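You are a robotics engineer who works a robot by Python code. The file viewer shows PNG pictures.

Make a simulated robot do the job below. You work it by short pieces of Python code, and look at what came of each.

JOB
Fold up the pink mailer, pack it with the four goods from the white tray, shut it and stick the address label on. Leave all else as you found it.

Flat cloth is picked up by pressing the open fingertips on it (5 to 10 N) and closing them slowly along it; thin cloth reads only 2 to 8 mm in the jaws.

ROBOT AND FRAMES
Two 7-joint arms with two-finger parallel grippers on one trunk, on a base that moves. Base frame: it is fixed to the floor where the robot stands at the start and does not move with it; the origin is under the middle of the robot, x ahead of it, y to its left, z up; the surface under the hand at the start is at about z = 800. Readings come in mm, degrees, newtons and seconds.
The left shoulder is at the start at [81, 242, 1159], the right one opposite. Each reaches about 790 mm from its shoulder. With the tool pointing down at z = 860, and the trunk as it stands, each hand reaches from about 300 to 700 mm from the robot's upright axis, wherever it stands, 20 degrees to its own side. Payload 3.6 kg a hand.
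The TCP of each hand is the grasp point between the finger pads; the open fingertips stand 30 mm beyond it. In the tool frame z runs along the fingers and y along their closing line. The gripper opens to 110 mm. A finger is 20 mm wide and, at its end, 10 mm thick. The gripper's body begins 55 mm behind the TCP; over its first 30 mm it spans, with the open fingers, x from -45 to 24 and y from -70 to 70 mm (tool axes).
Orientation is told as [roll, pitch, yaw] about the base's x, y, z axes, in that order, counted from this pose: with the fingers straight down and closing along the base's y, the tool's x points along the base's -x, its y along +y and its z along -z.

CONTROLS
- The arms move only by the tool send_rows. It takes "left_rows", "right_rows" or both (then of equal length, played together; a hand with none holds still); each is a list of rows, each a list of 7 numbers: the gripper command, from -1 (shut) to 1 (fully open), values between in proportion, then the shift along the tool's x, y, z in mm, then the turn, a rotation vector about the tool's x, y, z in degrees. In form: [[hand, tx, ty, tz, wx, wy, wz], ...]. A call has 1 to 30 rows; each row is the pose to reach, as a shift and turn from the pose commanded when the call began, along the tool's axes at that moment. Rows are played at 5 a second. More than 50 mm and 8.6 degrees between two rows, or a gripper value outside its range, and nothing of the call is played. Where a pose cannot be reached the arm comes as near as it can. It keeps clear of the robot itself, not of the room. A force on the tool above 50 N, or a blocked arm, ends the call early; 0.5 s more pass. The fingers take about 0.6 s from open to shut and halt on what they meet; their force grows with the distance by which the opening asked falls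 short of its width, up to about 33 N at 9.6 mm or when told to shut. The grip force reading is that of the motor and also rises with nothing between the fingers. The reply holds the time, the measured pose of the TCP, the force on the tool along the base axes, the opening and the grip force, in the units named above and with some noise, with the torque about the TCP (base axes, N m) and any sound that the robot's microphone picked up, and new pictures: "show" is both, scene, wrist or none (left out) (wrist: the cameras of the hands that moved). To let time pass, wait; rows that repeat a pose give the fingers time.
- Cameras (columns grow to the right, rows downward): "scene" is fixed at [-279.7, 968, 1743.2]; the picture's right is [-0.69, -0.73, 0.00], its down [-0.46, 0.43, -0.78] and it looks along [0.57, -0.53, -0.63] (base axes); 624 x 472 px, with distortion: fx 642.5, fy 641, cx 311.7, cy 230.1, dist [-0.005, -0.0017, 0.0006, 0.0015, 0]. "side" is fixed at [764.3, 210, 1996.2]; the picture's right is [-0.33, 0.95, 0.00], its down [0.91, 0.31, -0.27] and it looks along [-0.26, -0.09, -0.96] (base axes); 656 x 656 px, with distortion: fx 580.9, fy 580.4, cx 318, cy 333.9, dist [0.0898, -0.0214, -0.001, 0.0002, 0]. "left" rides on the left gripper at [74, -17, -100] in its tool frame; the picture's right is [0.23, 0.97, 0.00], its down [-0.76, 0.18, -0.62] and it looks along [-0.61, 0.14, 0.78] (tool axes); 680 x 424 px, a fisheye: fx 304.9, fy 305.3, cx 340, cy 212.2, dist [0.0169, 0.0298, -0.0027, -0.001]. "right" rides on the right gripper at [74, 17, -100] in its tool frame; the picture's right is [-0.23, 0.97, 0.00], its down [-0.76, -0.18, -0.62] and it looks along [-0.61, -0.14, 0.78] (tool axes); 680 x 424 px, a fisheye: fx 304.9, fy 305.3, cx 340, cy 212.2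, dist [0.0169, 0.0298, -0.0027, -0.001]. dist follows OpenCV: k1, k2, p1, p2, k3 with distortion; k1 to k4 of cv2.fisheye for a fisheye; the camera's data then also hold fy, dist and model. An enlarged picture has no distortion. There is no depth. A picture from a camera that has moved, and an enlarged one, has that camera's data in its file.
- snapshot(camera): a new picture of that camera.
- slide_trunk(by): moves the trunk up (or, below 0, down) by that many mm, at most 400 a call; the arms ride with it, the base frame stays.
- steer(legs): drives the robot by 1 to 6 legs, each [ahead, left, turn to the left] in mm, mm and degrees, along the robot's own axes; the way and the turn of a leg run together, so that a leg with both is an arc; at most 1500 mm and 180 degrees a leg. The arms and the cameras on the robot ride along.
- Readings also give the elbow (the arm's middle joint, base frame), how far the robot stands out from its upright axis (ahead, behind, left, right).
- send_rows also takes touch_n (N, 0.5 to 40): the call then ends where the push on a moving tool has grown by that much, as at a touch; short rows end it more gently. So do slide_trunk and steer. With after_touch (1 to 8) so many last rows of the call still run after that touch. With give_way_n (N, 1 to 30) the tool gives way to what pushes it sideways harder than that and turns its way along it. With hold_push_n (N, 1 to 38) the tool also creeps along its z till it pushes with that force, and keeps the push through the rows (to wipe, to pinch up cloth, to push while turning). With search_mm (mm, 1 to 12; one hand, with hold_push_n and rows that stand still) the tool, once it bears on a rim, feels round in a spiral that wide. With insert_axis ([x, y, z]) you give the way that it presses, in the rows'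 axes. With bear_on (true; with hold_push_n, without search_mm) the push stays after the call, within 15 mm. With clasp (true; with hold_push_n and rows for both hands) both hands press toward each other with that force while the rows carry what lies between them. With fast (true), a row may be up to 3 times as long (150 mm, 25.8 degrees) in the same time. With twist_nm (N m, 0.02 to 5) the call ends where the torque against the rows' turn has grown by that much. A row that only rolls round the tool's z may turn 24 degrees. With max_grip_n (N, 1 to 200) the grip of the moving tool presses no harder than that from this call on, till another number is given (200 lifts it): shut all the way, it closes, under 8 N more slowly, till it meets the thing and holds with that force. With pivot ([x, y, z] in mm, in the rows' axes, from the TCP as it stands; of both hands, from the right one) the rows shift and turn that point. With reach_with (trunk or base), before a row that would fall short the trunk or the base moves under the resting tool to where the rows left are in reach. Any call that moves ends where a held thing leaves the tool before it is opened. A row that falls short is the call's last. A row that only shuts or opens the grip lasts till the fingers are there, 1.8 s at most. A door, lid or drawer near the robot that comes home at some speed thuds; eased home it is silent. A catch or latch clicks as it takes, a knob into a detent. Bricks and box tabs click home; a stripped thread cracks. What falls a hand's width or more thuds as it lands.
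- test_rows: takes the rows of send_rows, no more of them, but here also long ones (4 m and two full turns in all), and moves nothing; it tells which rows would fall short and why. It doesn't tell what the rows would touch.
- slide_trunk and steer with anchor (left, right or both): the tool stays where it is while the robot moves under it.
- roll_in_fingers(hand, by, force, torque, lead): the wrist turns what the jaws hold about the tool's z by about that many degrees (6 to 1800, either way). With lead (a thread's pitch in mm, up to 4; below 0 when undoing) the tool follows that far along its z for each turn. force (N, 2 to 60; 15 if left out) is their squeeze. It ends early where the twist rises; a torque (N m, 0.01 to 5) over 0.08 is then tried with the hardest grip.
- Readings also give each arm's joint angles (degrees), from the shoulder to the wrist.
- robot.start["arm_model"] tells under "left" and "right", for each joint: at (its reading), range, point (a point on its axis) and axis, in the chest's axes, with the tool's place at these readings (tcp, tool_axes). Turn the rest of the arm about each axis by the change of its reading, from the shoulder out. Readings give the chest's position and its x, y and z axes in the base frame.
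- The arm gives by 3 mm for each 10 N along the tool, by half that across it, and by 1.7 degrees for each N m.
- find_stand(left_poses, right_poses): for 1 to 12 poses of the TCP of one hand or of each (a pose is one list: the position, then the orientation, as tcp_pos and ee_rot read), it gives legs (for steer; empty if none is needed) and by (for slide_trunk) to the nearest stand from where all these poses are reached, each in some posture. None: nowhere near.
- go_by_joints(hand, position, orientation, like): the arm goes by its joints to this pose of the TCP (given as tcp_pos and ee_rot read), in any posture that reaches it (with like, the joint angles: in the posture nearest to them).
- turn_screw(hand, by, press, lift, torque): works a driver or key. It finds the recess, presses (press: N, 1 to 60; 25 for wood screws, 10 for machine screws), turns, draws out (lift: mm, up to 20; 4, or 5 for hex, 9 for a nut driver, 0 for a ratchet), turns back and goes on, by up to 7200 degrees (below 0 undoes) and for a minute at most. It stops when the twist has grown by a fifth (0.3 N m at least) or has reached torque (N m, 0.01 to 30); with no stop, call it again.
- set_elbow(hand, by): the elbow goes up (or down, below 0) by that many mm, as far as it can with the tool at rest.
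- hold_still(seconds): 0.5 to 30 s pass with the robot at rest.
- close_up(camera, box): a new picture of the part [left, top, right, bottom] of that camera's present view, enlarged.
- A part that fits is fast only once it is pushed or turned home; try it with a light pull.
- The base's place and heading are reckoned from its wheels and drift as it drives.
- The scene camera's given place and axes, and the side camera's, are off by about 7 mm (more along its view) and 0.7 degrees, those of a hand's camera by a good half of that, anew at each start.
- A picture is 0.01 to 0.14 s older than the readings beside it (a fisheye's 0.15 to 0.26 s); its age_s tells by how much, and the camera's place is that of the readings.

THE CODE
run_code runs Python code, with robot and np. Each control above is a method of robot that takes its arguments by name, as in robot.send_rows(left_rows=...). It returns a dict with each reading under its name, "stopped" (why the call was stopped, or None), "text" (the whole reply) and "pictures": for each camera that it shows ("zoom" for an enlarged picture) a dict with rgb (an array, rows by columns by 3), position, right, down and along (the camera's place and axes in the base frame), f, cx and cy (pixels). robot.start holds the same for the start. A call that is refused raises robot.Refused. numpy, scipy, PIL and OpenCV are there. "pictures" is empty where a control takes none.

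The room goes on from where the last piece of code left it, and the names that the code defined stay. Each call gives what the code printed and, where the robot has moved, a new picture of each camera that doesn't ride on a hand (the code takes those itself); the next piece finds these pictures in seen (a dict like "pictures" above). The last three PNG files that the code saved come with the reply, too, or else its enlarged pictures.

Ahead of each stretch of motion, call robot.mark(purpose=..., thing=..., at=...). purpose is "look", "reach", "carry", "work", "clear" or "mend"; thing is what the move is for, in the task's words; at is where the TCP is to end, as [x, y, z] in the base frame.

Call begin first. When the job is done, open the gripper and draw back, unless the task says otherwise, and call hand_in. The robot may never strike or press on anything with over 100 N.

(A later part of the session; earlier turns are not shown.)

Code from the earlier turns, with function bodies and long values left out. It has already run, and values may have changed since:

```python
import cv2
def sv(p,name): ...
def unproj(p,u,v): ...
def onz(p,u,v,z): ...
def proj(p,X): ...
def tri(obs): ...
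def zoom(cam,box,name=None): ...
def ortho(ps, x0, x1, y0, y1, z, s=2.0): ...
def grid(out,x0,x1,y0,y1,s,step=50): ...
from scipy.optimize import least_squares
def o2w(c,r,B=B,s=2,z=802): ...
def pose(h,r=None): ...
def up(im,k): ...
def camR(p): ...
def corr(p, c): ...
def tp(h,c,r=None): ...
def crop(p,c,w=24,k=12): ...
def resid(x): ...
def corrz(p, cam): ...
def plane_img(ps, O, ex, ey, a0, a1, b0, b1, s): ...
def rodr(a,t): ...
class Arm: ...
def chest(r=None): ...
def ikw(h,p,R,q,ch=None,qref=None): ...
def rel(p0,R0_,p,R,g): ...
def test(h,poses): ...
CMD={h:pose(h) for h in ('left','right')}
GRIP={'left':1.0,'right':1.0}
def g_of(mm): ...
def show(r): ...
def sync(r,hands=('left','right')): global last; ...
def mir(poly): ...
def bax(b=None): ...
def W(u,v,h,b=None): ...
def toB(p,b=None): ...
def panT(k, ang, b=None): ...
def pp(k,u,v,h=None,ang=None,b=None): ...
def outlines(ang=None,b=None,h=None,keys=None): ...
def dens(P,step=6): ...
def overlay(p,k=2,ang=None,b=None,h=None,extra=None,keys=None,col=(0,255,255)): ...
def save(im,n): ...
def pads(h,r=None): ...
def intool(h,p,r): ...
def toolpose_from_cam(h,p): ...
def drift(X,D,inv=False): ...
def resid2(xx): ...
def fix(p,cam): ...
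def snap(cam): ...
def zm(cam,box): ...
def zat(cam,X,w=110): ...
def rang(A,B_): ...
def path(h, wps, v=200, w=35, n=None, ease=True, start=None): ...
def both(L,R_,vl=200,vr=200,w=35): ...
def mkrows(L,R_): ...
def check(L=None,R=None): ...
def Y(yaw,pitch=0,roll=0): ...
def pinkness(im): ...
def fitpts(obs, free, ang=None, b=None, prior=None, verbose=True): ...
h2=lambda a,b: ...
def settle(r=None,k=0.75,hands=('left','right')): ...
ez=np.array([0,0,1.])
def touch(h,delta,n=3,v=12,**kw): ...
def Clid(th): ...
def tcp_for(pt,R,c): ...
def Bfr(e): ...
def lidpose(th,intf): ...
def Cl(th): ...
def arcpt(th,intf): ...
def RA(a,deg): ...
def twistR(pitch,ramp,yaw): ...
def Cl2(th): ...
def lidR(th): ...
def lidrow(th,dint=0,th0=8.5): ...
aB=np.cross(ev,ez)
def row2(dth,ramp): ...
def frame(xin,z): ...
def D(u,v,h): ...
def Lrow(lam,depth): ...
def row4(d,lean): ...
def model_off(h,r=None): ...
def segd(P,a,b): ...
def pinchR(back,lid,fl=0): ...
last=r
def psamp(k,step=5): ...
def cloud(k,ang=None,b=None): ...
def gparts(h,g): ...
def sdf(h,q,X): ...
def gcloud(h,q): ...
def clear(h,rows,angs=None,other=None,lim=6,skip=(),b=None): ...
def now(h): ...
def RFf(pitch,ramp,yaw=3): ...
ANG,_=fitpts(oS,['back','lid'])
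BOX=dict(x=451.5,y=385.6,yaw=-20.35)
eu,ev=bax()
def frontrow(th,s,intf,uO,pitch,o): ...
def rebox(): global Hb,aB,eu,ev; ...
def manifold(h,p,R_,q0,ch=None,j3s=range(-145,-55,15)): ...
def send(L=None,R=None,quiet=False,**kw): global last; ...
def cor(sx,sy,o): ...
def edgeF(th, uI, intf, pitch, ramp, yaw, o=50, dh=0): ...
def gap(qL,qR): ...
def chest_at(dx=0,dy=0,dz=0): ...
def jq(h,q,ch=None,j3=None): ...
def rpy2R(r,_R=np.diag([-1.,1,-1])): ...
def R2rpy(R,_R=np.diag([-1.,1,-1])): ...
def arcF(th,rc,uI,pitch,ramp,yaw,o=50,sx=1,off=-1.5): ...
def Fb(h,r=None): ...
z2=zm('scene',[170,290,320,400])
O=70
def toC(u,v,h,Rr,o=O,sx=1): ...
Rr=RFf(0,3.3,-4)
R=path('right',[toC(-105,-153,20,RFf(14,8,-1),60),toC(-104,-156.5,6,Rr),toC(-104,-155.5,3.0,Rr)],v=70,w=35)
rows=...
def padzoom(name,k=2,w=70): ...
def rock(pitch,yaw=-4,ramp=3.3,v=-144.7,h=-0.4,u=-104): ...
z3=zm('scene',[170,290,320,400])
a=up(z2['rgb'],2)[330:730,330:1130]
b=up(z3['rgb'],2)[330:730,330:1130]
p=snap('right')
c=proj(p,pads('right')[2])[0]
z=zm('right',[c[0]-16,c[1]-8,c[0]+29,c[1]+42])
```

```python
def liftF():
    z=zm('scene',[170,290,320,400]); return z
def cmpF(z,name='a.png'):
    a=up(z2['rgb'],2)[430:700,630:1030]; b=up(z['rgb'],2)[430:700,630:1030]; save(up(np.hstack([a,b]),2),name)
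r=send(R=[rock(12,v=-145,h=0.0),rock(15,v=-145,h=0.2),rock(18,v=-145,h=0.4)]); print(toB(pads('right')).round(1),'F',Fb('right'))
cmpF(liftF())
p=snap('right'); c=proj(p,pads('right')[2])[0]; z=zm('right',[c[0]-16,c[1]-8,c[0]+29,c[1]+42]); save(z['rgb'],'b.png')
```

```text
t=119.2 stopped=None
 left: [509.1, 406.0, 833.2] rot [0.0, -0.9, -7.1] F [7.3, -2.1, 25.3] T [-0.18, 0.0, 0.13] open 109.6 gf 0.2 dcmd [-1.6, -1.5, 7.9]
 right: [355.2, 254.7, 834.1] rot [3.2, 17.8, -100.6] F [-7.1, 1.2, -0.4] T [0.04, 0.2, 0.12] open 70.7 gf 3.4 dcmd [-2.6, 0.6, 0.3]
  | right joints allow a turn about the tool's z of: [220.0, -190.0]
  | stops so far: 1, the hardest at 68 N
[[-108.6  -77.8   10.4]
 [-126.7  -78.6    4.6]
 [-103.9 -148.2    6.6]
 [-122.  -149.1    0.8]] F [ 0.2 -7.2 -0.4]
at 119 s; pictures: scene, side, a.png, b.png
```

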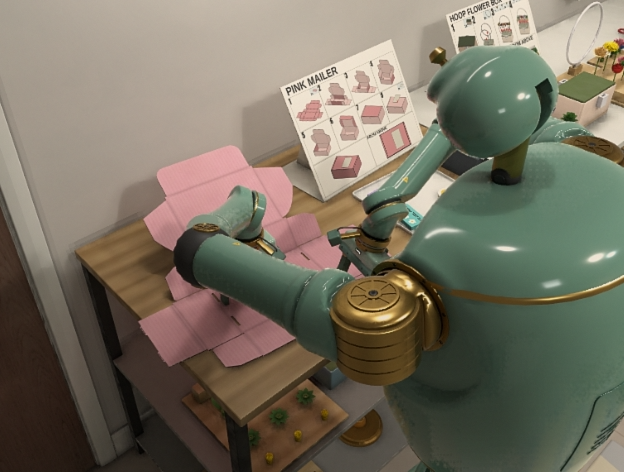

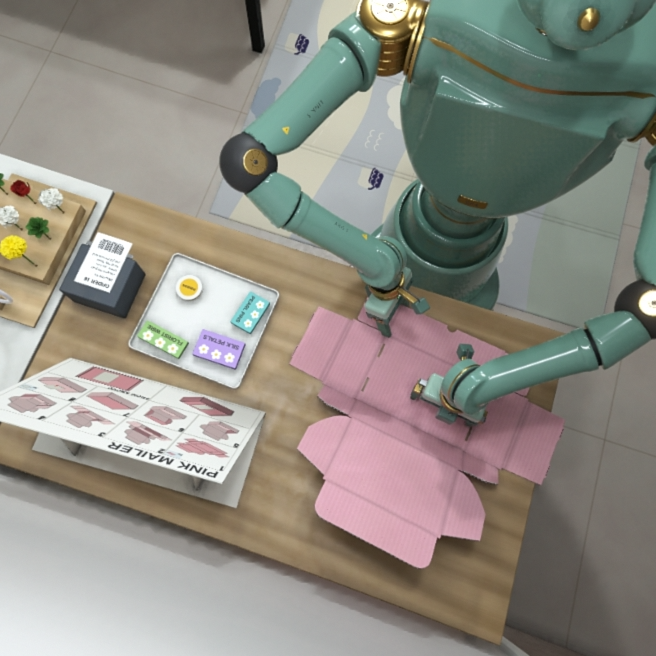

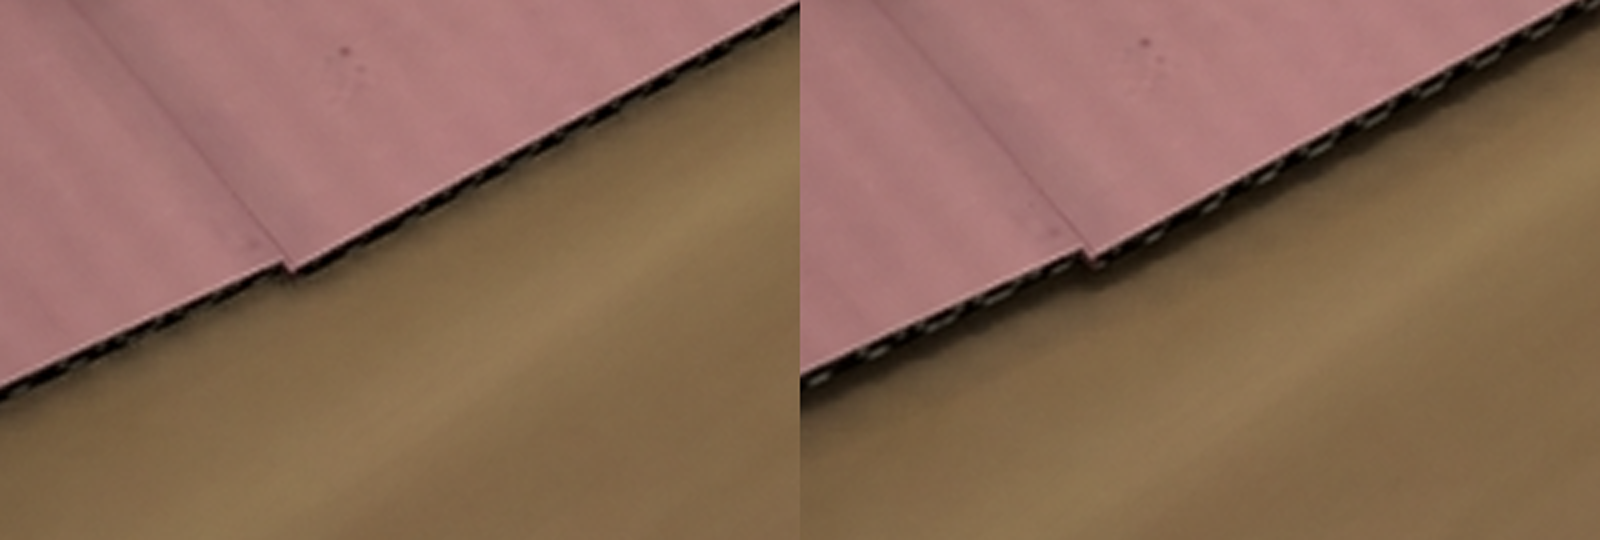

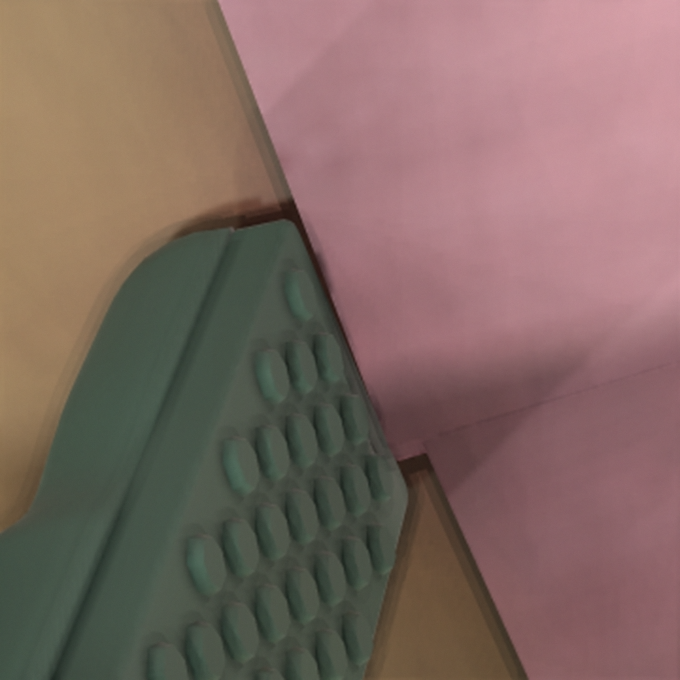

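```python
cs=np.array([-4.5,-O/2,30.]); P_=toB(CMD['right'][0]+CMD['right'][1]@cs); print(P_)
def wedge(dz,ramp,yaw,pitch=18,du=0,dv=0):
    Rr=RFf(pitch,ramp,yaw); th=np.arcsin((2.7+dz)/75)
    return (tcp_for(W(P_[0]+du,P_[1]+75*(1-np.cos(th))+dv,P_[2]+dz),Rr,cs),Rr,g_of(O))
rows=[wedge(0.4,6.3,-2),wedge(0.9,9.3,0),wedge(1.5,12.3,1),wedge(2.1,15.3,1),wedge(2.7,18,1)]
print([round(gcloud('right',q)[:,2].min()-800,1) for q in rows],check(None,rows))
r=send(R=rows); print(toB(pads('right')).round(1),'F',Fb('right'), last['right_joint angles'])
cmpF(liftF())
p=snap('right'); c=proj(p,pads('right')[2])[0]; z=zm('right',[c[0]-16,c[1]-8,c[0]+29,c[1]+42]); save(z['rgb'],'b.png')
```

```text
[-117.29972892 -145.68036385    1.94252294]
[np.float64(-0.4), np.float64(-0.5), np.float64(-0.3), np.float64(-0.2), np.float64(-0.1)] every row is in reach
t=120.5 stopped=None
 left: [509.1, 406.0, 833.2] rot [0.0, -0.9, -7.1] F [5.0, -3.4, 26.7] T [-0.12, 0.04, 0.09] open 109.6 gf 0.0 dcmd [-1.6, -1.5, 7.9]
 right: [350.3, 258.6, 845.3] rot [18.9, 17.5, -91.0] F [-0.8, 0.7, -0.3] T [0.0, -0.01, -0.04] open 69.9 gf 0.1 dcmd [0.5, 0.6, 1.4]
  | right joints allow a turn about the tool's z of: [190.0, -210.0]
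  | stops so far: 1, the hardest at 68 N
[[-102.   -80.1   31.9]
 [-120.   -78.    26.2]
 [-103.1 -146.6   10.3]
 [-121.1 -144.5    4.6]] F [ 0.6 -0.9 -0.3] [95.4, 30.8, -124.4, 123.9, -159.8, 62.0, 13.0]
at 121 s; pictures: scene, side, a.png, b.png
```

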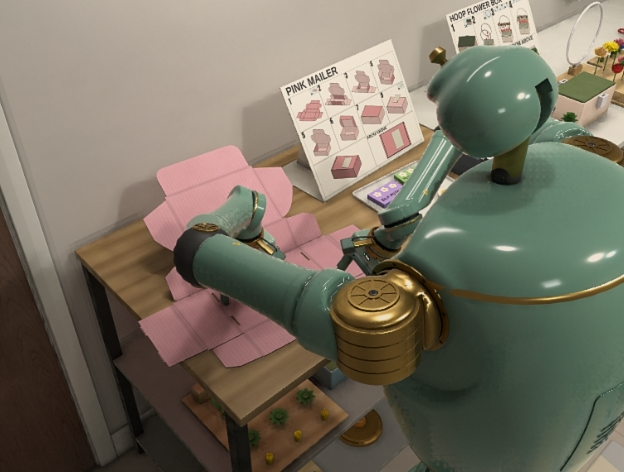

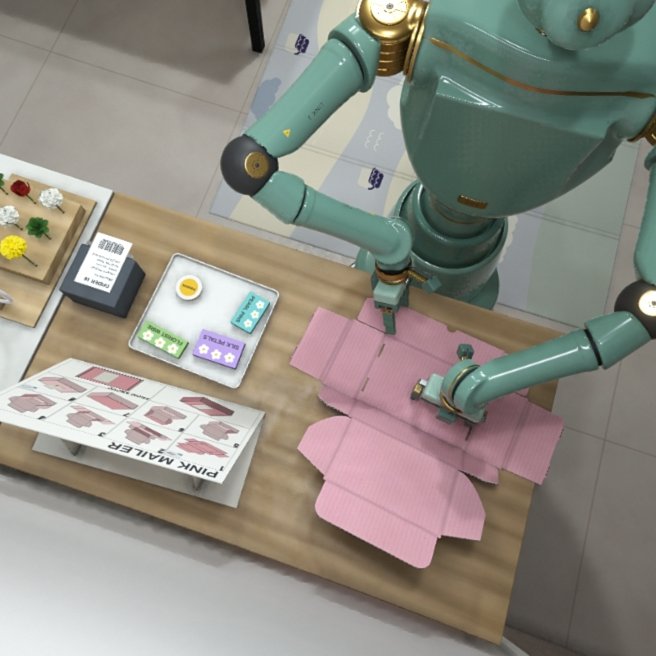

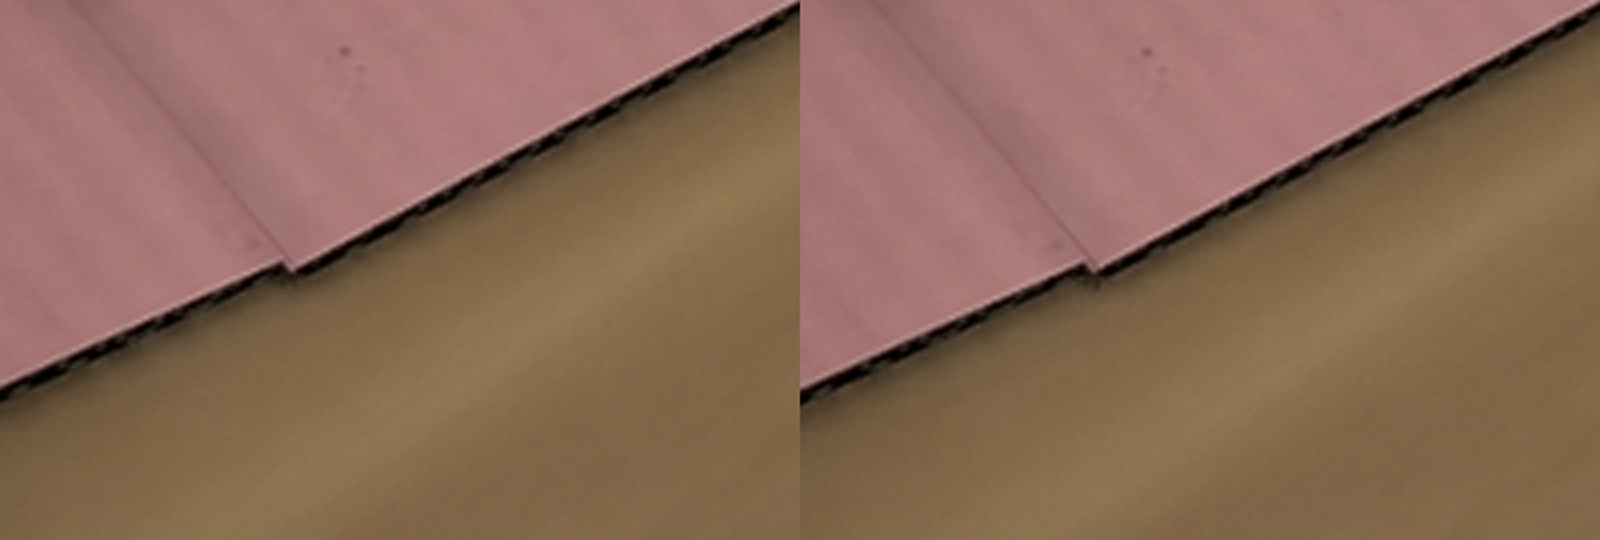

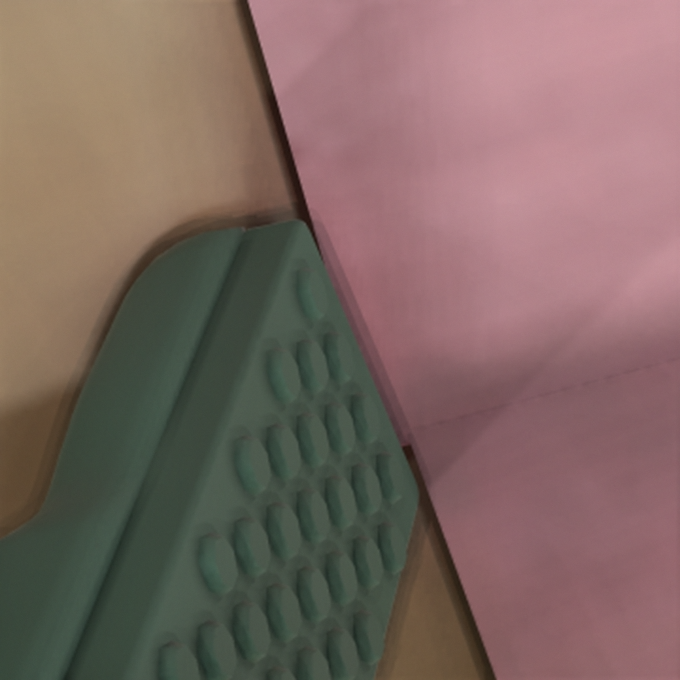

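```python
sA=snap('side'); z1=zm('side',[300,290,480,470]); 
save(overlay(z1,2),'a.png')
lam=25
RLl=RA(aB,lam)@Y(-7.8)
def backpt(th,s,u=47,gapn=0):
    t=np.radians(th); rad=ev*np.cos(t)+ez*np.sin(t); nrm=-ev*np.sin(t)+ez*np.cos(t)
    return W(u,77.3,1.5)+rad*s+nrm*(1.5+gapn)
def Lback(th,s,gapn=0): return (tcp_for(backpt(th,s,47,gapn),RLl,(-9.5,0,30)),RLl,1.0)
qLb=Lback(50,55,4); print(toB(qLb[0]),jq('left',qLb),jq('left',Lback(33,58)))
O=85
qRb=toC(-93,-156,8.3,RFf(15,14,1),O); print(jq('right',qRb),gcloud('right',qRb)[:,2].min(),toB(qRb[0]+qRb[1]@cor(-1,-1,O)),toB(qRb[0]+qRb[1]@cor(-1,1,O)))
pl=pose('left')[0]
L,R=both([(pl+ez*6,Y(-7.8),1.0),(pl+ez*32+ev*35,RA(aB,11)@Y(-7.8)),qLb],[(CMD['right'][0]-ev*9+ez*0.5,None),qRb],130,40,35)
clear('left',L,other=R,lim=3); clear('right',R,lim=1); print(len(L),check(L,R))
```

```text
[46.9999699  87.15160227 70.34213635] (array([  92.,   12., -109.,   68., -128.,   63., -137.]), np.float64(0.0)) (array([  90.,    9., -109.,   60., -125.,   61., -142.]), np.float64(0.0))
(array([  98.,   26., -124.,  119., -147.,   60.,   10.]), np.float64(0.0)) 800.983726283838 [-111.32903298 -154.49021843    3.52851075] [-109.88964337  -72.02764306   24.09187187]
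0 base:tip-=1
0 front:tip-=1 efR:tip-=-0 z=800
1 z=800
2 z=800
3 z=801
4 z=801
5 z=801
6 every row is in reach
at 121 s; pictures: scene, side, a.png
```

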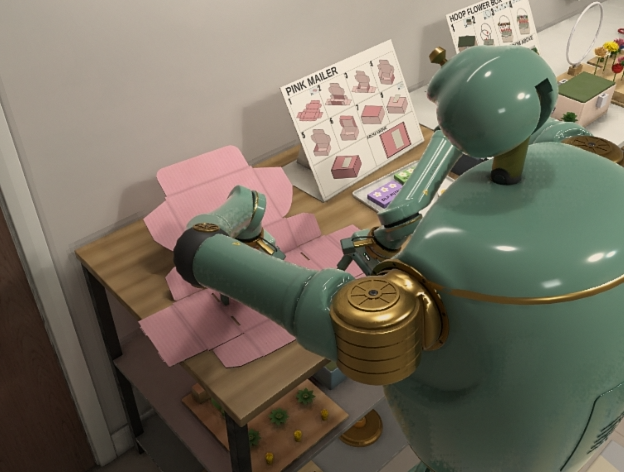

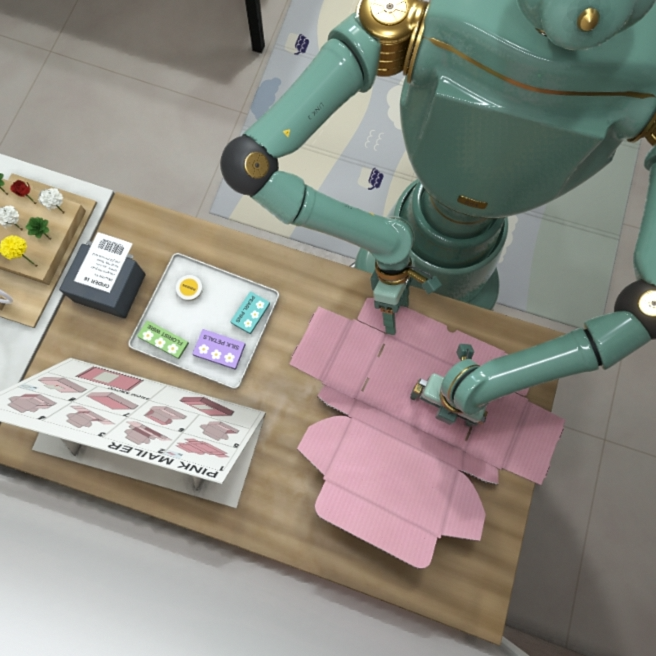

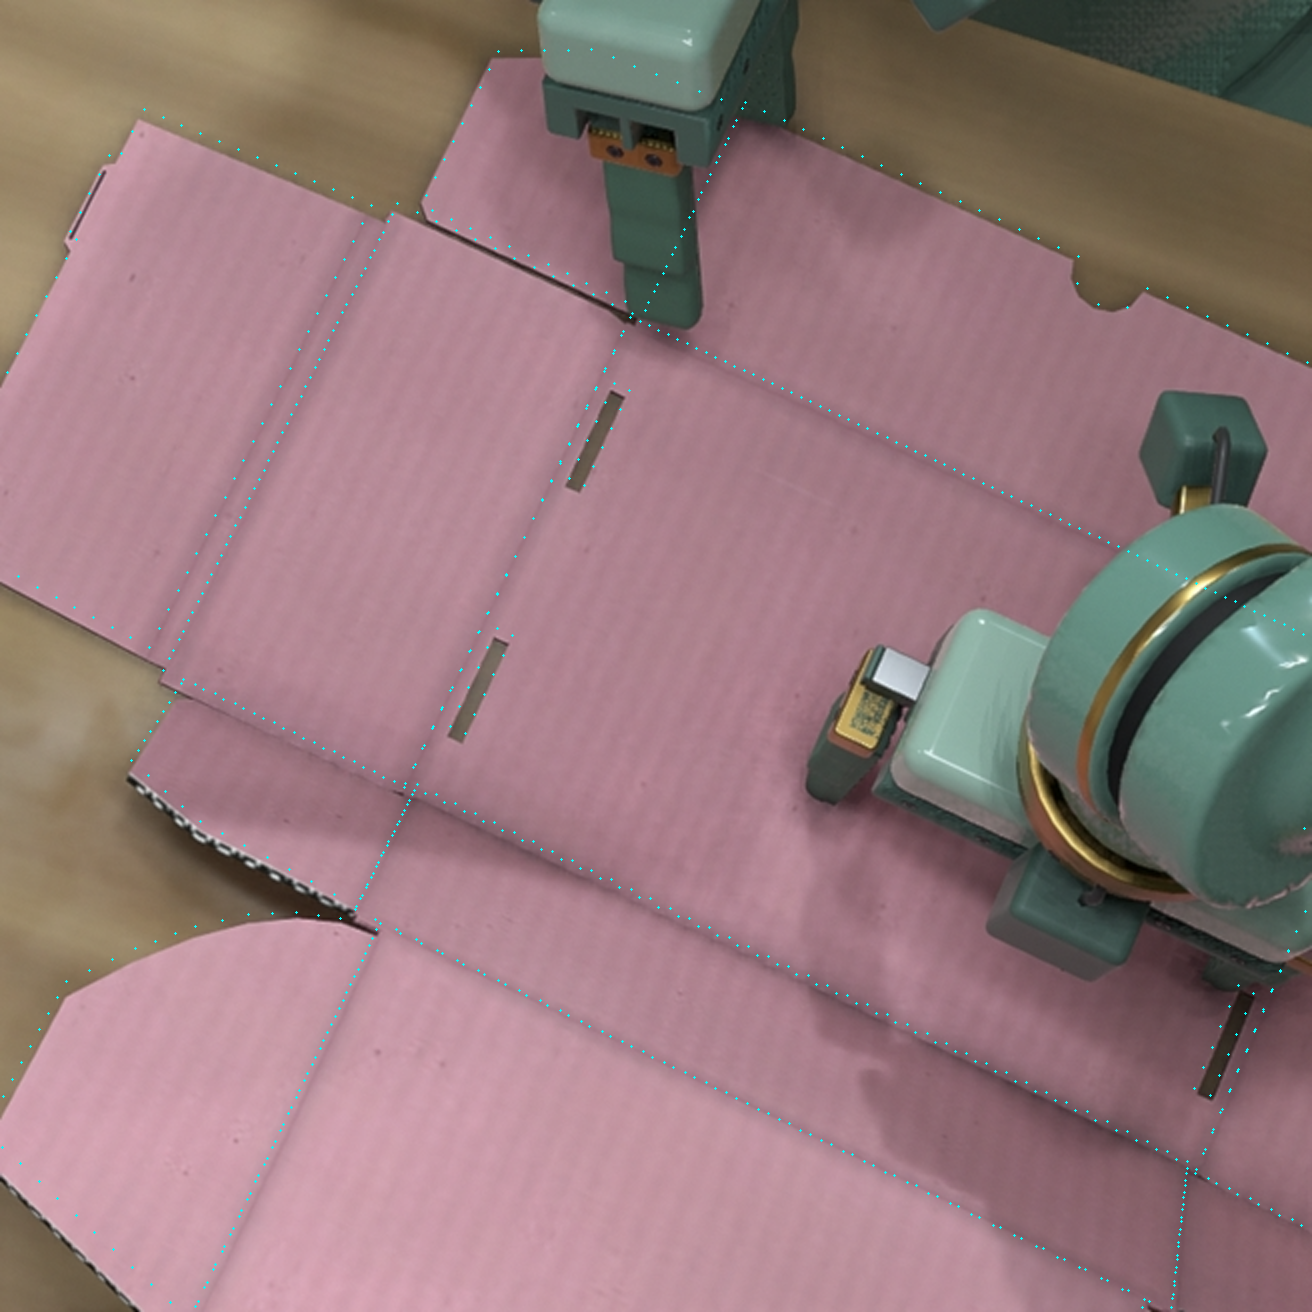

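```python
obsF=[(z1,h2(596,441),'base',(-113.9,-40.3,2)),(z1,h2(478,690),'base',(-113.9,40.3,2)),(z1,h2(1225,1045),'base',(113.9,40.3,2)),(z1,h2(139,121),'inR',(-275.3,-70.4,3)),(z1,h2(129,774),'ebR',(-189.5,133.2,3)),(z1,h2(66,997),'flR',(-175.5,217,3))]
a_,b_=fitpts(obsF,['x','y','yaw','back','lid']); BOX.update(b_); ANG.update(a_); rebox()
def backpt(th,s,u=47,gapn=0):
    t=np.radians(th); rad=ev*np.cos(t)+ez*np.sin(t); nrm=-ev*np.sin(t)+ez*np.cos(t)
    return W(u,76.3,1.5)+rad*s+nrm*(1.5+gapn)
RLl=RA(aB,lam)@Y(BOX['yaw'])
qLb=Lback(ANG['back'],55,3); qRb=toC(-93,-158,10.5,RFf(15,14,1),O)
L,R=both([(pl+ez*6,Y(-7.8),1.0),(pl+ez*32+ev*35,RA(aB,11)@Y(-7.8)),qLb],[(CMD['right'][0]-ev*9+ez*2.0,None),qRb],130,40,30)
L+= [Lback(46,54),Lback(42,53),Lback(39,52)]
robot.mark(purpose='mend',thing="tip the pink mailer's front edge up by pressing its back wall",at=L[-1][0].round(0).tolist())
r=send(L,R); settle(); print(toB(pads('right')).round(1),toB(pads('left')).round(1))
zS=zm('scene',[130,220,330,400]); save(overlay(zS,2),'a.png')
rA=snap('right'); save(overlay(rA,2),'b.png')
```

```text
{'x': 488.3, 'y': 362.5, 'yaw': -7.4, 'back': 49.4, 'lid': -15.7} res mm [0.5 0.3 0.2 0.6 0.2 0. ]
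t=123.7 stopped=None
 left: [581.0, 396.9, 854.3] rot [-0.2, -24.9, -7.4] F [-0.9, 0.0, 0.0] T [-0.02, 0.02, 0.01] open 110.1 gf 0.0 dcmd [-7.0, -0.0, -4.3]
 right: [354.8, 270.0, 846.2] rot [14.6, 14.7, -92.8] F [0.8, 0.7, 0.1] T [-0.02, 0.0, 0.01] open 84.5 gf 0.1 dcmd [2.4, 0.1, -0.3]
  | left joints allow a turn about the tool's z of: [40.0, -330.0]
  | right joints allow a turn about the tool's z of: [200.0, -210.0]
  | stops so far: 1, the hardest at 68 N
[[ -91.2  -73.3   30.8]
 [-109.5  -71.8   26. ]
 [ -92.3 -155.2   10.2]
 [-110.7 -153.8    5.4]] [[101.   91.6  22.9]
 [101.  108.9  30.9]
 [ -9.1  91.4  23.3]
 [ -9.1 108.7  31.3]]
at 124 s; pictures: scene, side, a.png, b.png
```

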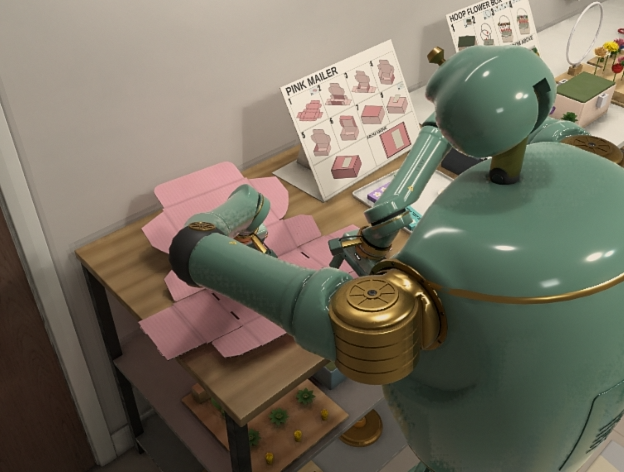

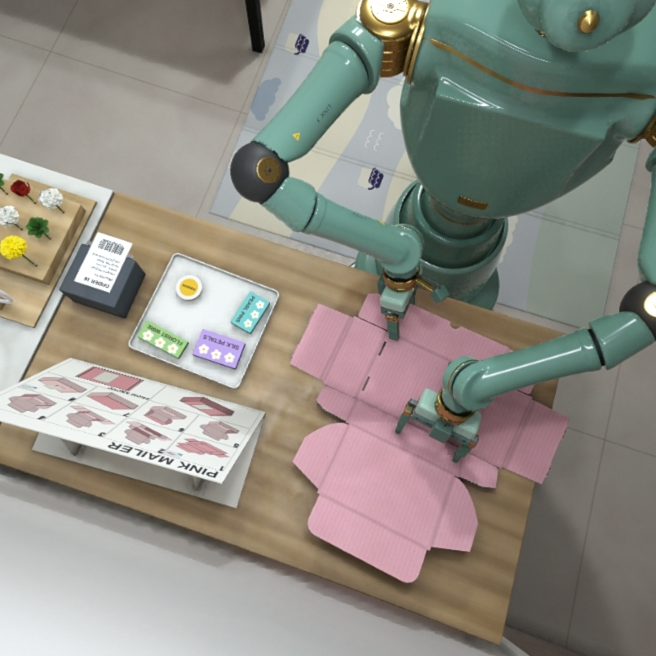

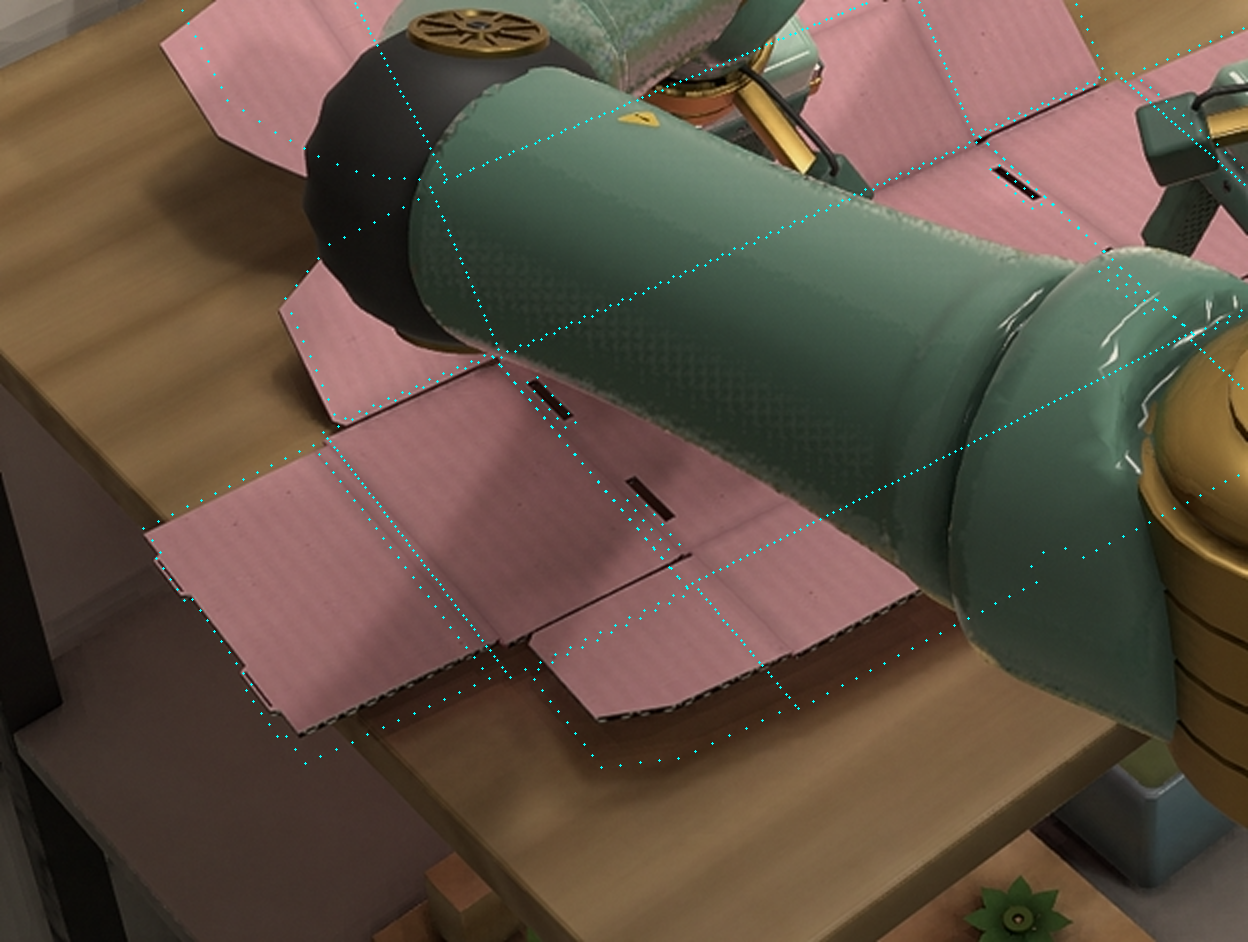

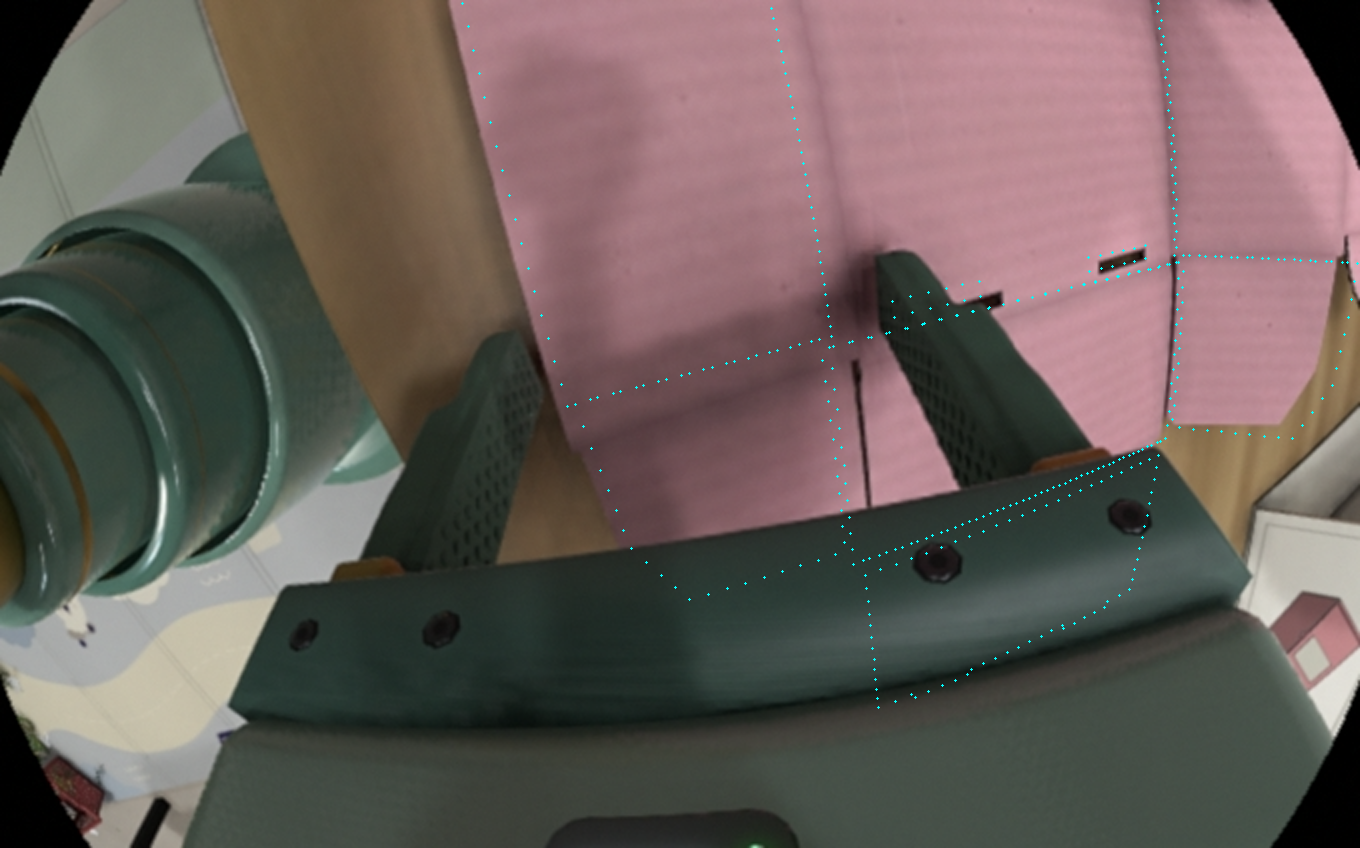

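```python
z1=zm('side',[350,280,490,420]); save(up(z1['rgb'],2),'a.png')
X,e=tri([(rA,*h2(575,450)),(zS,*h2(0,0))]) if False else (None,None)
def tiltpt(u,v,h,tau,b):
    P=W(u,v,h,b); eu_,ev_=bax(b); o=W(0,76.3,0,b); return o+RA(eu_,tau)@(P-o)
def fittilt(obs):
    def f(x):
        b=dict(x=x[0],y=x[1],yaw=x[2]); r=[]
        for p,px,uvh in obs:
            X=tiltpt(*uvh,x[3],b); r+=list((proj(p,X)[0]-px)*np.linalg.norm(X-p['position'])/p['f'])
        return r
    s=least_squares(f,[BOX['x'],BOX['y'],BOX['yaw'],5],loss='soft_l1'); print(s.x.round(1),np.round(np.linalg.norm(np.reshape(s.fun,(-1,2)),axis=1),1)); return s.x
xT=fittilt([(rA,h2(573,450),(-117.5,-151.3,3)),(rA,h2(856,361),(-117.8,-78.7,3)),(rA,h2(1122,261),(-113.9,40.3,2)),(zS,h2(793,654),(117.5,-151.3,3)),(zS,h2(650,498),(113.9,-40.3,2)),(zS,h2(550,399),(113.9,40.3,2)),(zS,h2(1017,183),(-113.9,40.3,2))])
bT=dict(x=xT[0],y=xT[1],yaw=xT[2]); print(toB(tiltpt(-105,-151.3,0,xT[3],bT)))
```

```text
[486.2 362.8  -7.3   7.6] [0.8 1.  0.8 0.7 0.5 0.9 0.5]
[-105.03295388 -151.35225775   30.01215646]
at 124 s; pictures: a.png
```

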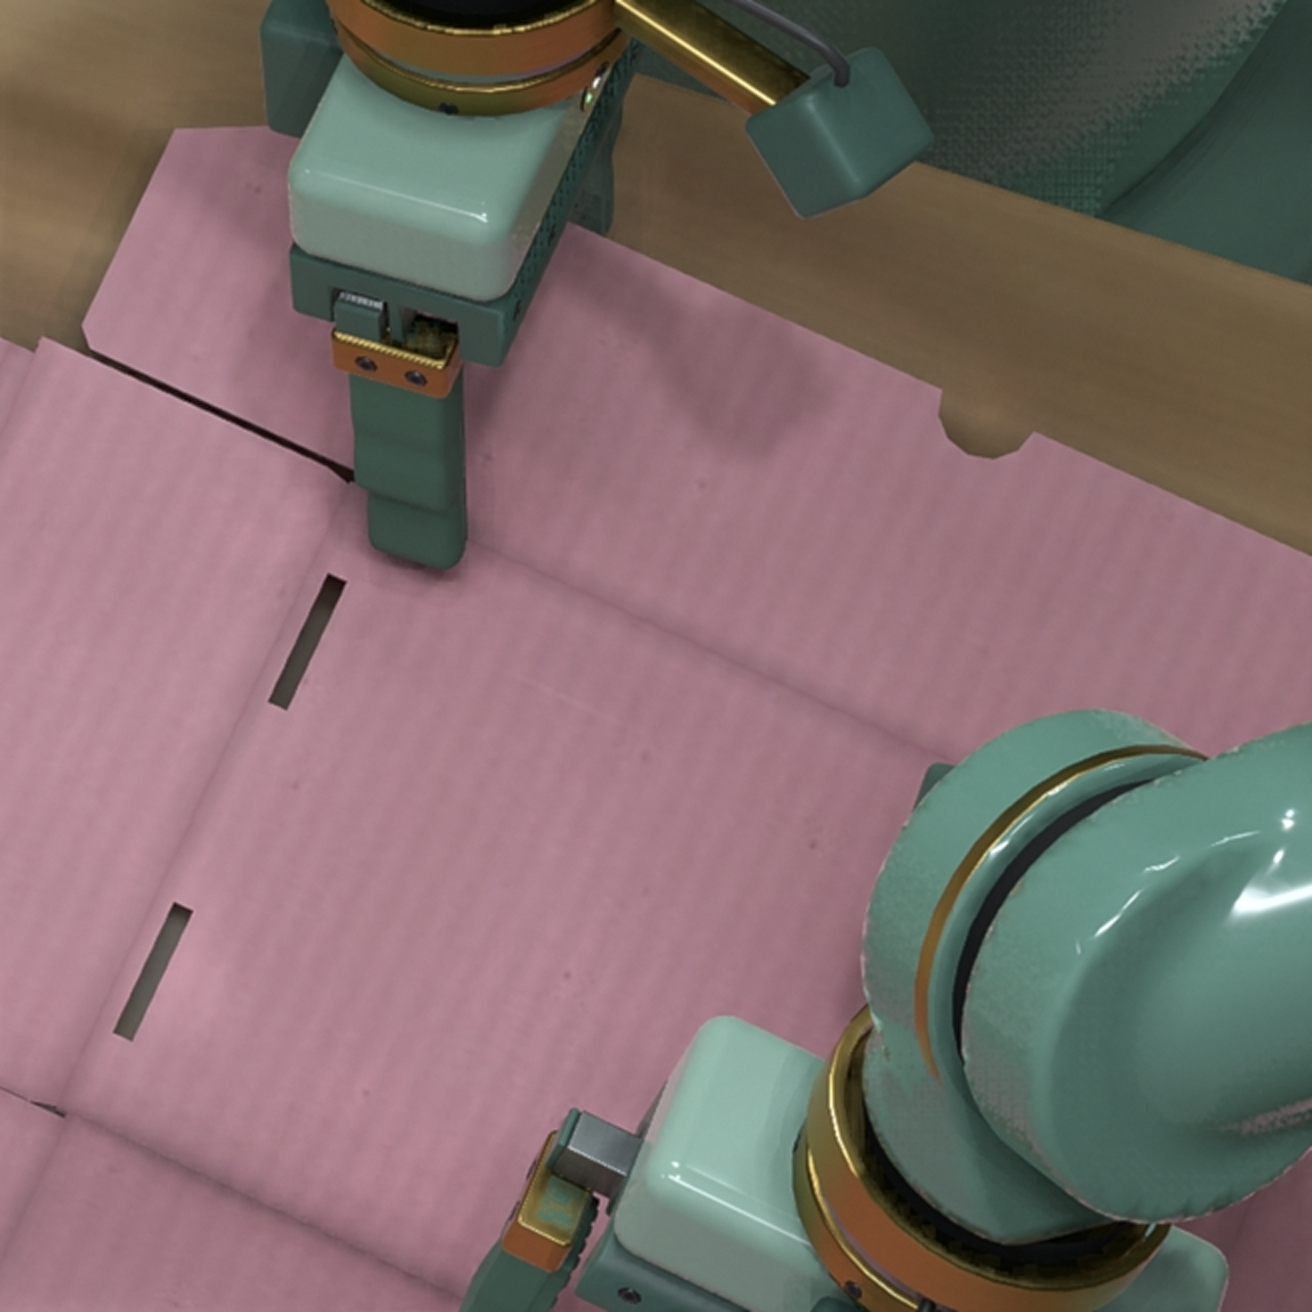

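```python
Rr=RFf(15,18,1); cE=np.array([0,-O/2,6.])
qRu=(tcp_for(W(-106,-151.9,30.5),Rr,cE),Rr,g_of(O)); print(jq('right',qRu),round(gcloud('right',qRu)[:,2].min(),1),toB(qRu[0]+Rr@cor(-1,-1,O)),toB(qRu[0]+Rr@cor(-1,1,O)))
robot.mark(purpose='reach',thing="under the raised edge of the pink mailer's front wall",at=qRu[0].round(0).tolist())
r=send(R=path('right',[qRu],n=3)); print(toB(pads('right')).round(1))
zP=padzoom('a.png',w=110)
```

```text
(array([  98.,   25., -124.,  120., -152.,   63.,   11.]), np.float64(0.0)) 802.9 [-108.82590251 -143.92596173    6.11395914] [-107.4150534   -63.09847014   32.38040367]
t=124.5 stopped=None
 left: [581.2, 397.1, 853.8] rot [-0.2, -24.9, -7.4] F [0.0, 0.5, -0.3] T [0.04, 0.02, 0.0] open 110.1 gf 0.0 dcmd [-1.6, 0.2, -1.6]
 right: [361.1, 271.4, 850.3] rot [18.6, 14.0, -91.7] F [-0.4, -0.5, 0.5] T [0.04, 0.02, 0.03] open 84.5 gf 0.0 dcmd [-1.1, 0.4, 1.2]
  | right joints allow a turn about the tool's z of: [190.0, -210.0]
  | stops so far: 1, the hardest at 68 N
[[ -89.   -66.3   38.1]
 [-107.3  -64.5   33.5]
 [ -90.4 -146.7   11.9]
 [-108.8 -144.8    7.3]]
at 125 s; pictures: scene, side, a.png
```

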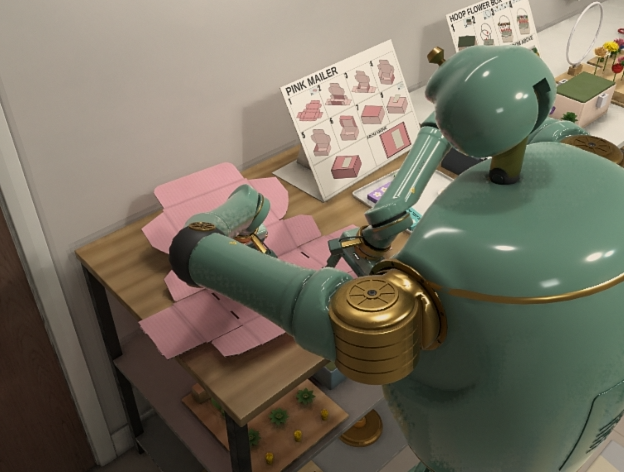

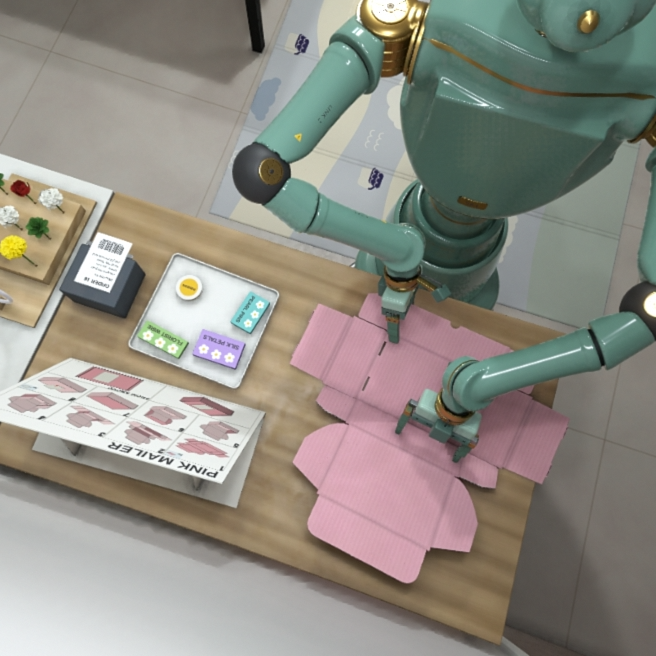

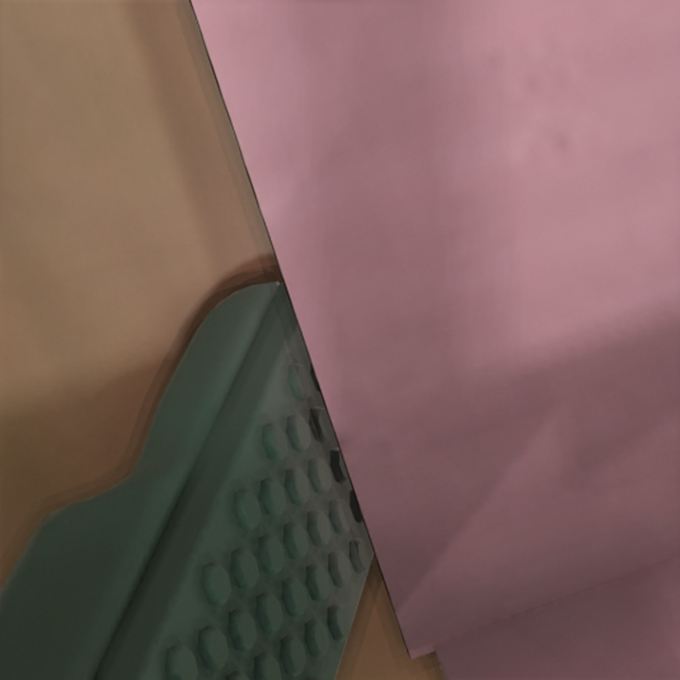

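```python
E=np.array([tiltpt(u,-151.3,3,xT[3],bT) for u in np.arange(-117.5,-40,4)])
pl_=np.array([tp('right',(sx*9.5,-42.3,z)) for sx in (1,-1) for z in range(30,-20,-5)])
def marks(p,X,k=2,col=(0,255,255),im=None):
    im=up(p['rgb'],k).copy() if im is None else im
    for q in (proj(p,X)+0.5)*k-0.5: cv2.circle(im,(int(round(q[0])),int(round(q[1]))),3,col,-1)
    return im
save(marks(zP,pl_,col=(255,0,0),im=marks(zP,E)),'a.png')
pR,RR=pose('right'); print(((E[:8]-pR)@RR).round(1))
```

```text
[[-11.2 -40.3   2.3]
 [ -7.3 -40.2   3.4]
 [ -3.4 -40.1   4.4]
 [  0.4 -40.1   5.4]
 [  4.3 -40.    6.5]
 [  8.2 -40.    7.5]
 [ 12.  -39.9   8.6]
 [ 15.9 -39.8   9.6]]
at 125 s; pictures: a.png
```

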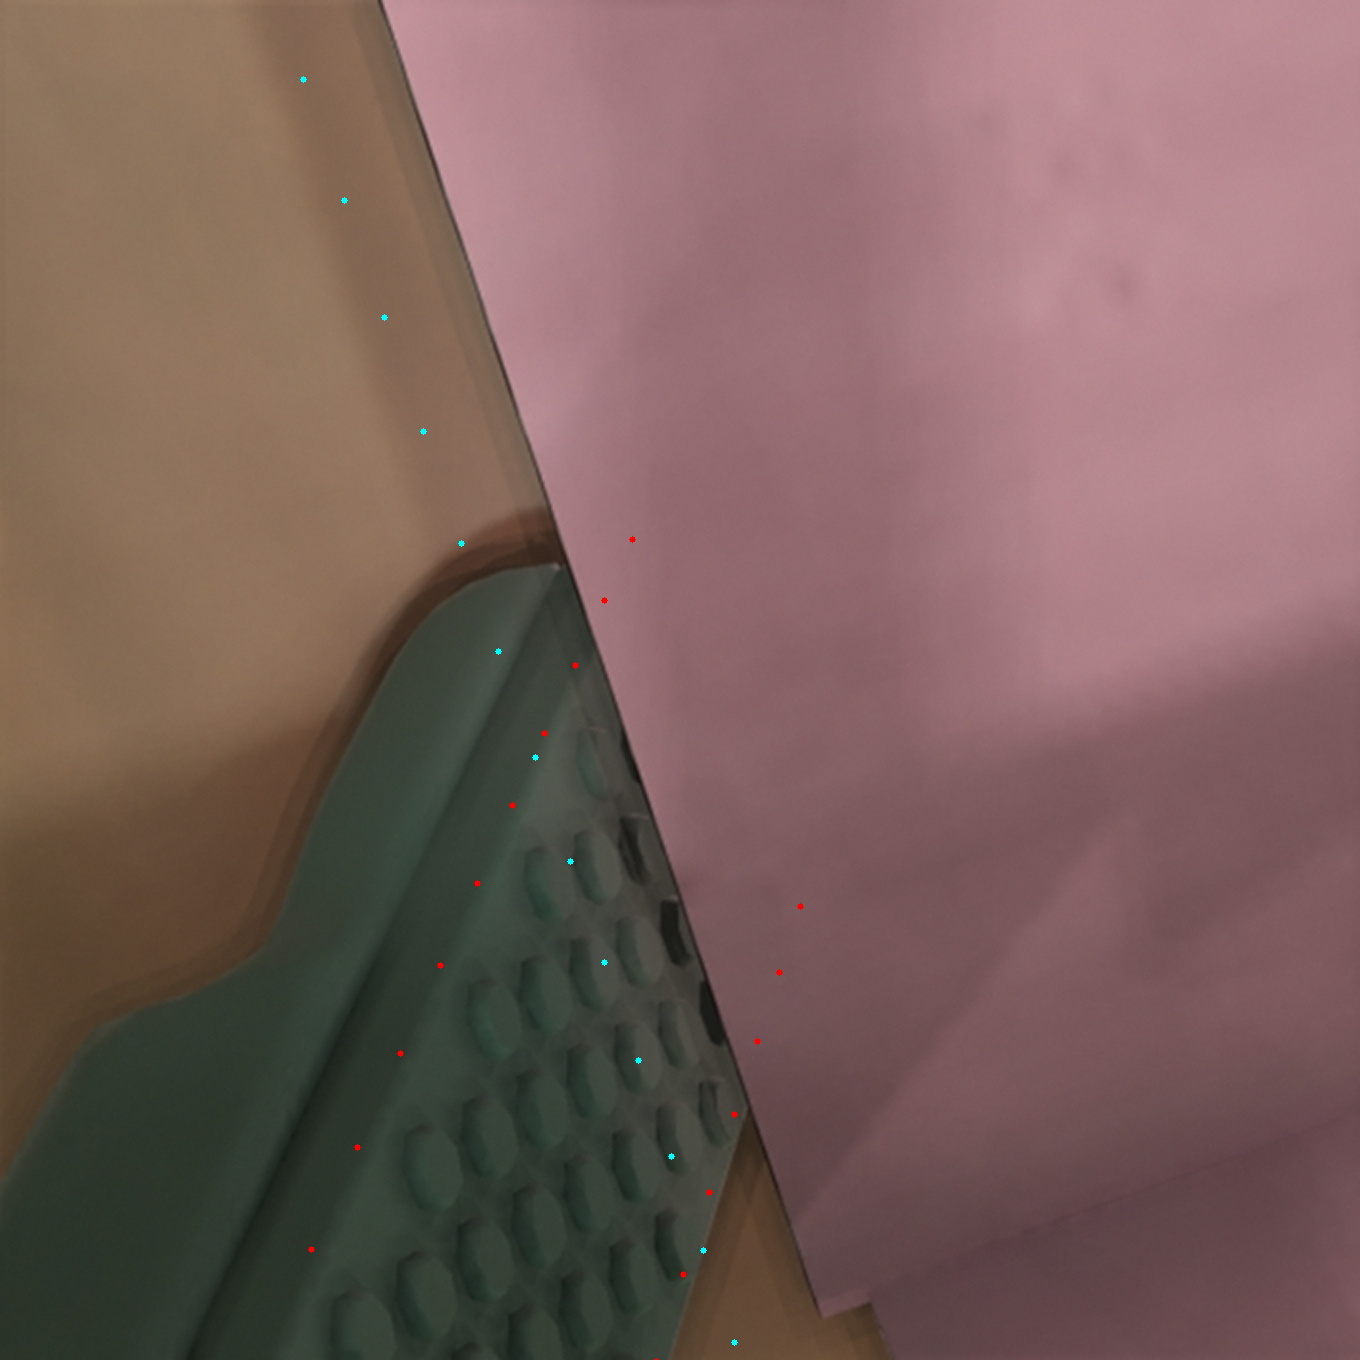

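```python
settle(hands=('right',))
qRu=(CMD['right'][0]+ev*4.5,CMD['right'][1],GRIP['right'])
robot.mark(purpose='reach',thing="under the raised edge of the pink mailer's front wall",at=qRu[0].round(0).tolist())
r=send(R=path('right',[qRu],n=2),quiet=True)
settle(hands=('left',)); 
Yb=Y(BOX['yaw'])
def Lt(v,h,lam_,u=45): R_=RA(aB,lam_)@Yb; return (tcp_for(W(u,v,h),R_,(0,0,30)),R_,1.0)
L=path('left',[Lt(86,31,22),Lt(45,22,9),Lt(17,15.5,0)],v=130,w=38)
print(len(L),[gap(q,qRu)[1] for q in L],check(L,None))
robot.mark(purpose='reach',thing="floor panel of the pink mailer, to hold it down",at=L[-1][0].round(0).tolist())
r=send(L=L); settle(); print(toB(pads('right')).round(1),toB(pads('left')).round(1))
zP=padzoom('a.png',w=110); zS=zm('scene',[130,220,330,400]); save(overlay(zS,2),'b.png')
```

```text
5 [70, 58, 52, 50, 49] every row is in reach
t=127.4 stopped=None
 left: [508.5, 404.2, 843.8] rot [0.2, 0.0, -7.4] F [0.0, -0.3, -0.6] T [0.02, -0.02, -0.01] open 110.1 gf 0.0 dcmd [-2.4, -0.7, -1.7]
 right: [365.5, 270.8, 849.2] rot [18.6, 14.0, -91.7] F [-0.1, 0.9, -0.1] T [0.04, -0.01, -0.01] open 84.8 gf 0.1 dcmd [-0.3, 0.1, -0.8]
  | left joints allow a turn about the tool's z of: [10.0, -350.0]
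  | stops so far: 1, the hardest at 68 N
[[ -89.   -61.7   37. ]
 [-107.3  -59.9   32.4]
 [ -90.5 -142.4   10.8]
 [-108.8 -140.5    6.2]] [[ 99.1   5.2  14. ]
 [ 99.1  24.2  14. ]
 [-11.    5.2  13.6]
 [-11.   24.2  13.6]]
at 127 s; pictures: scene, side, a.png, b.png
```

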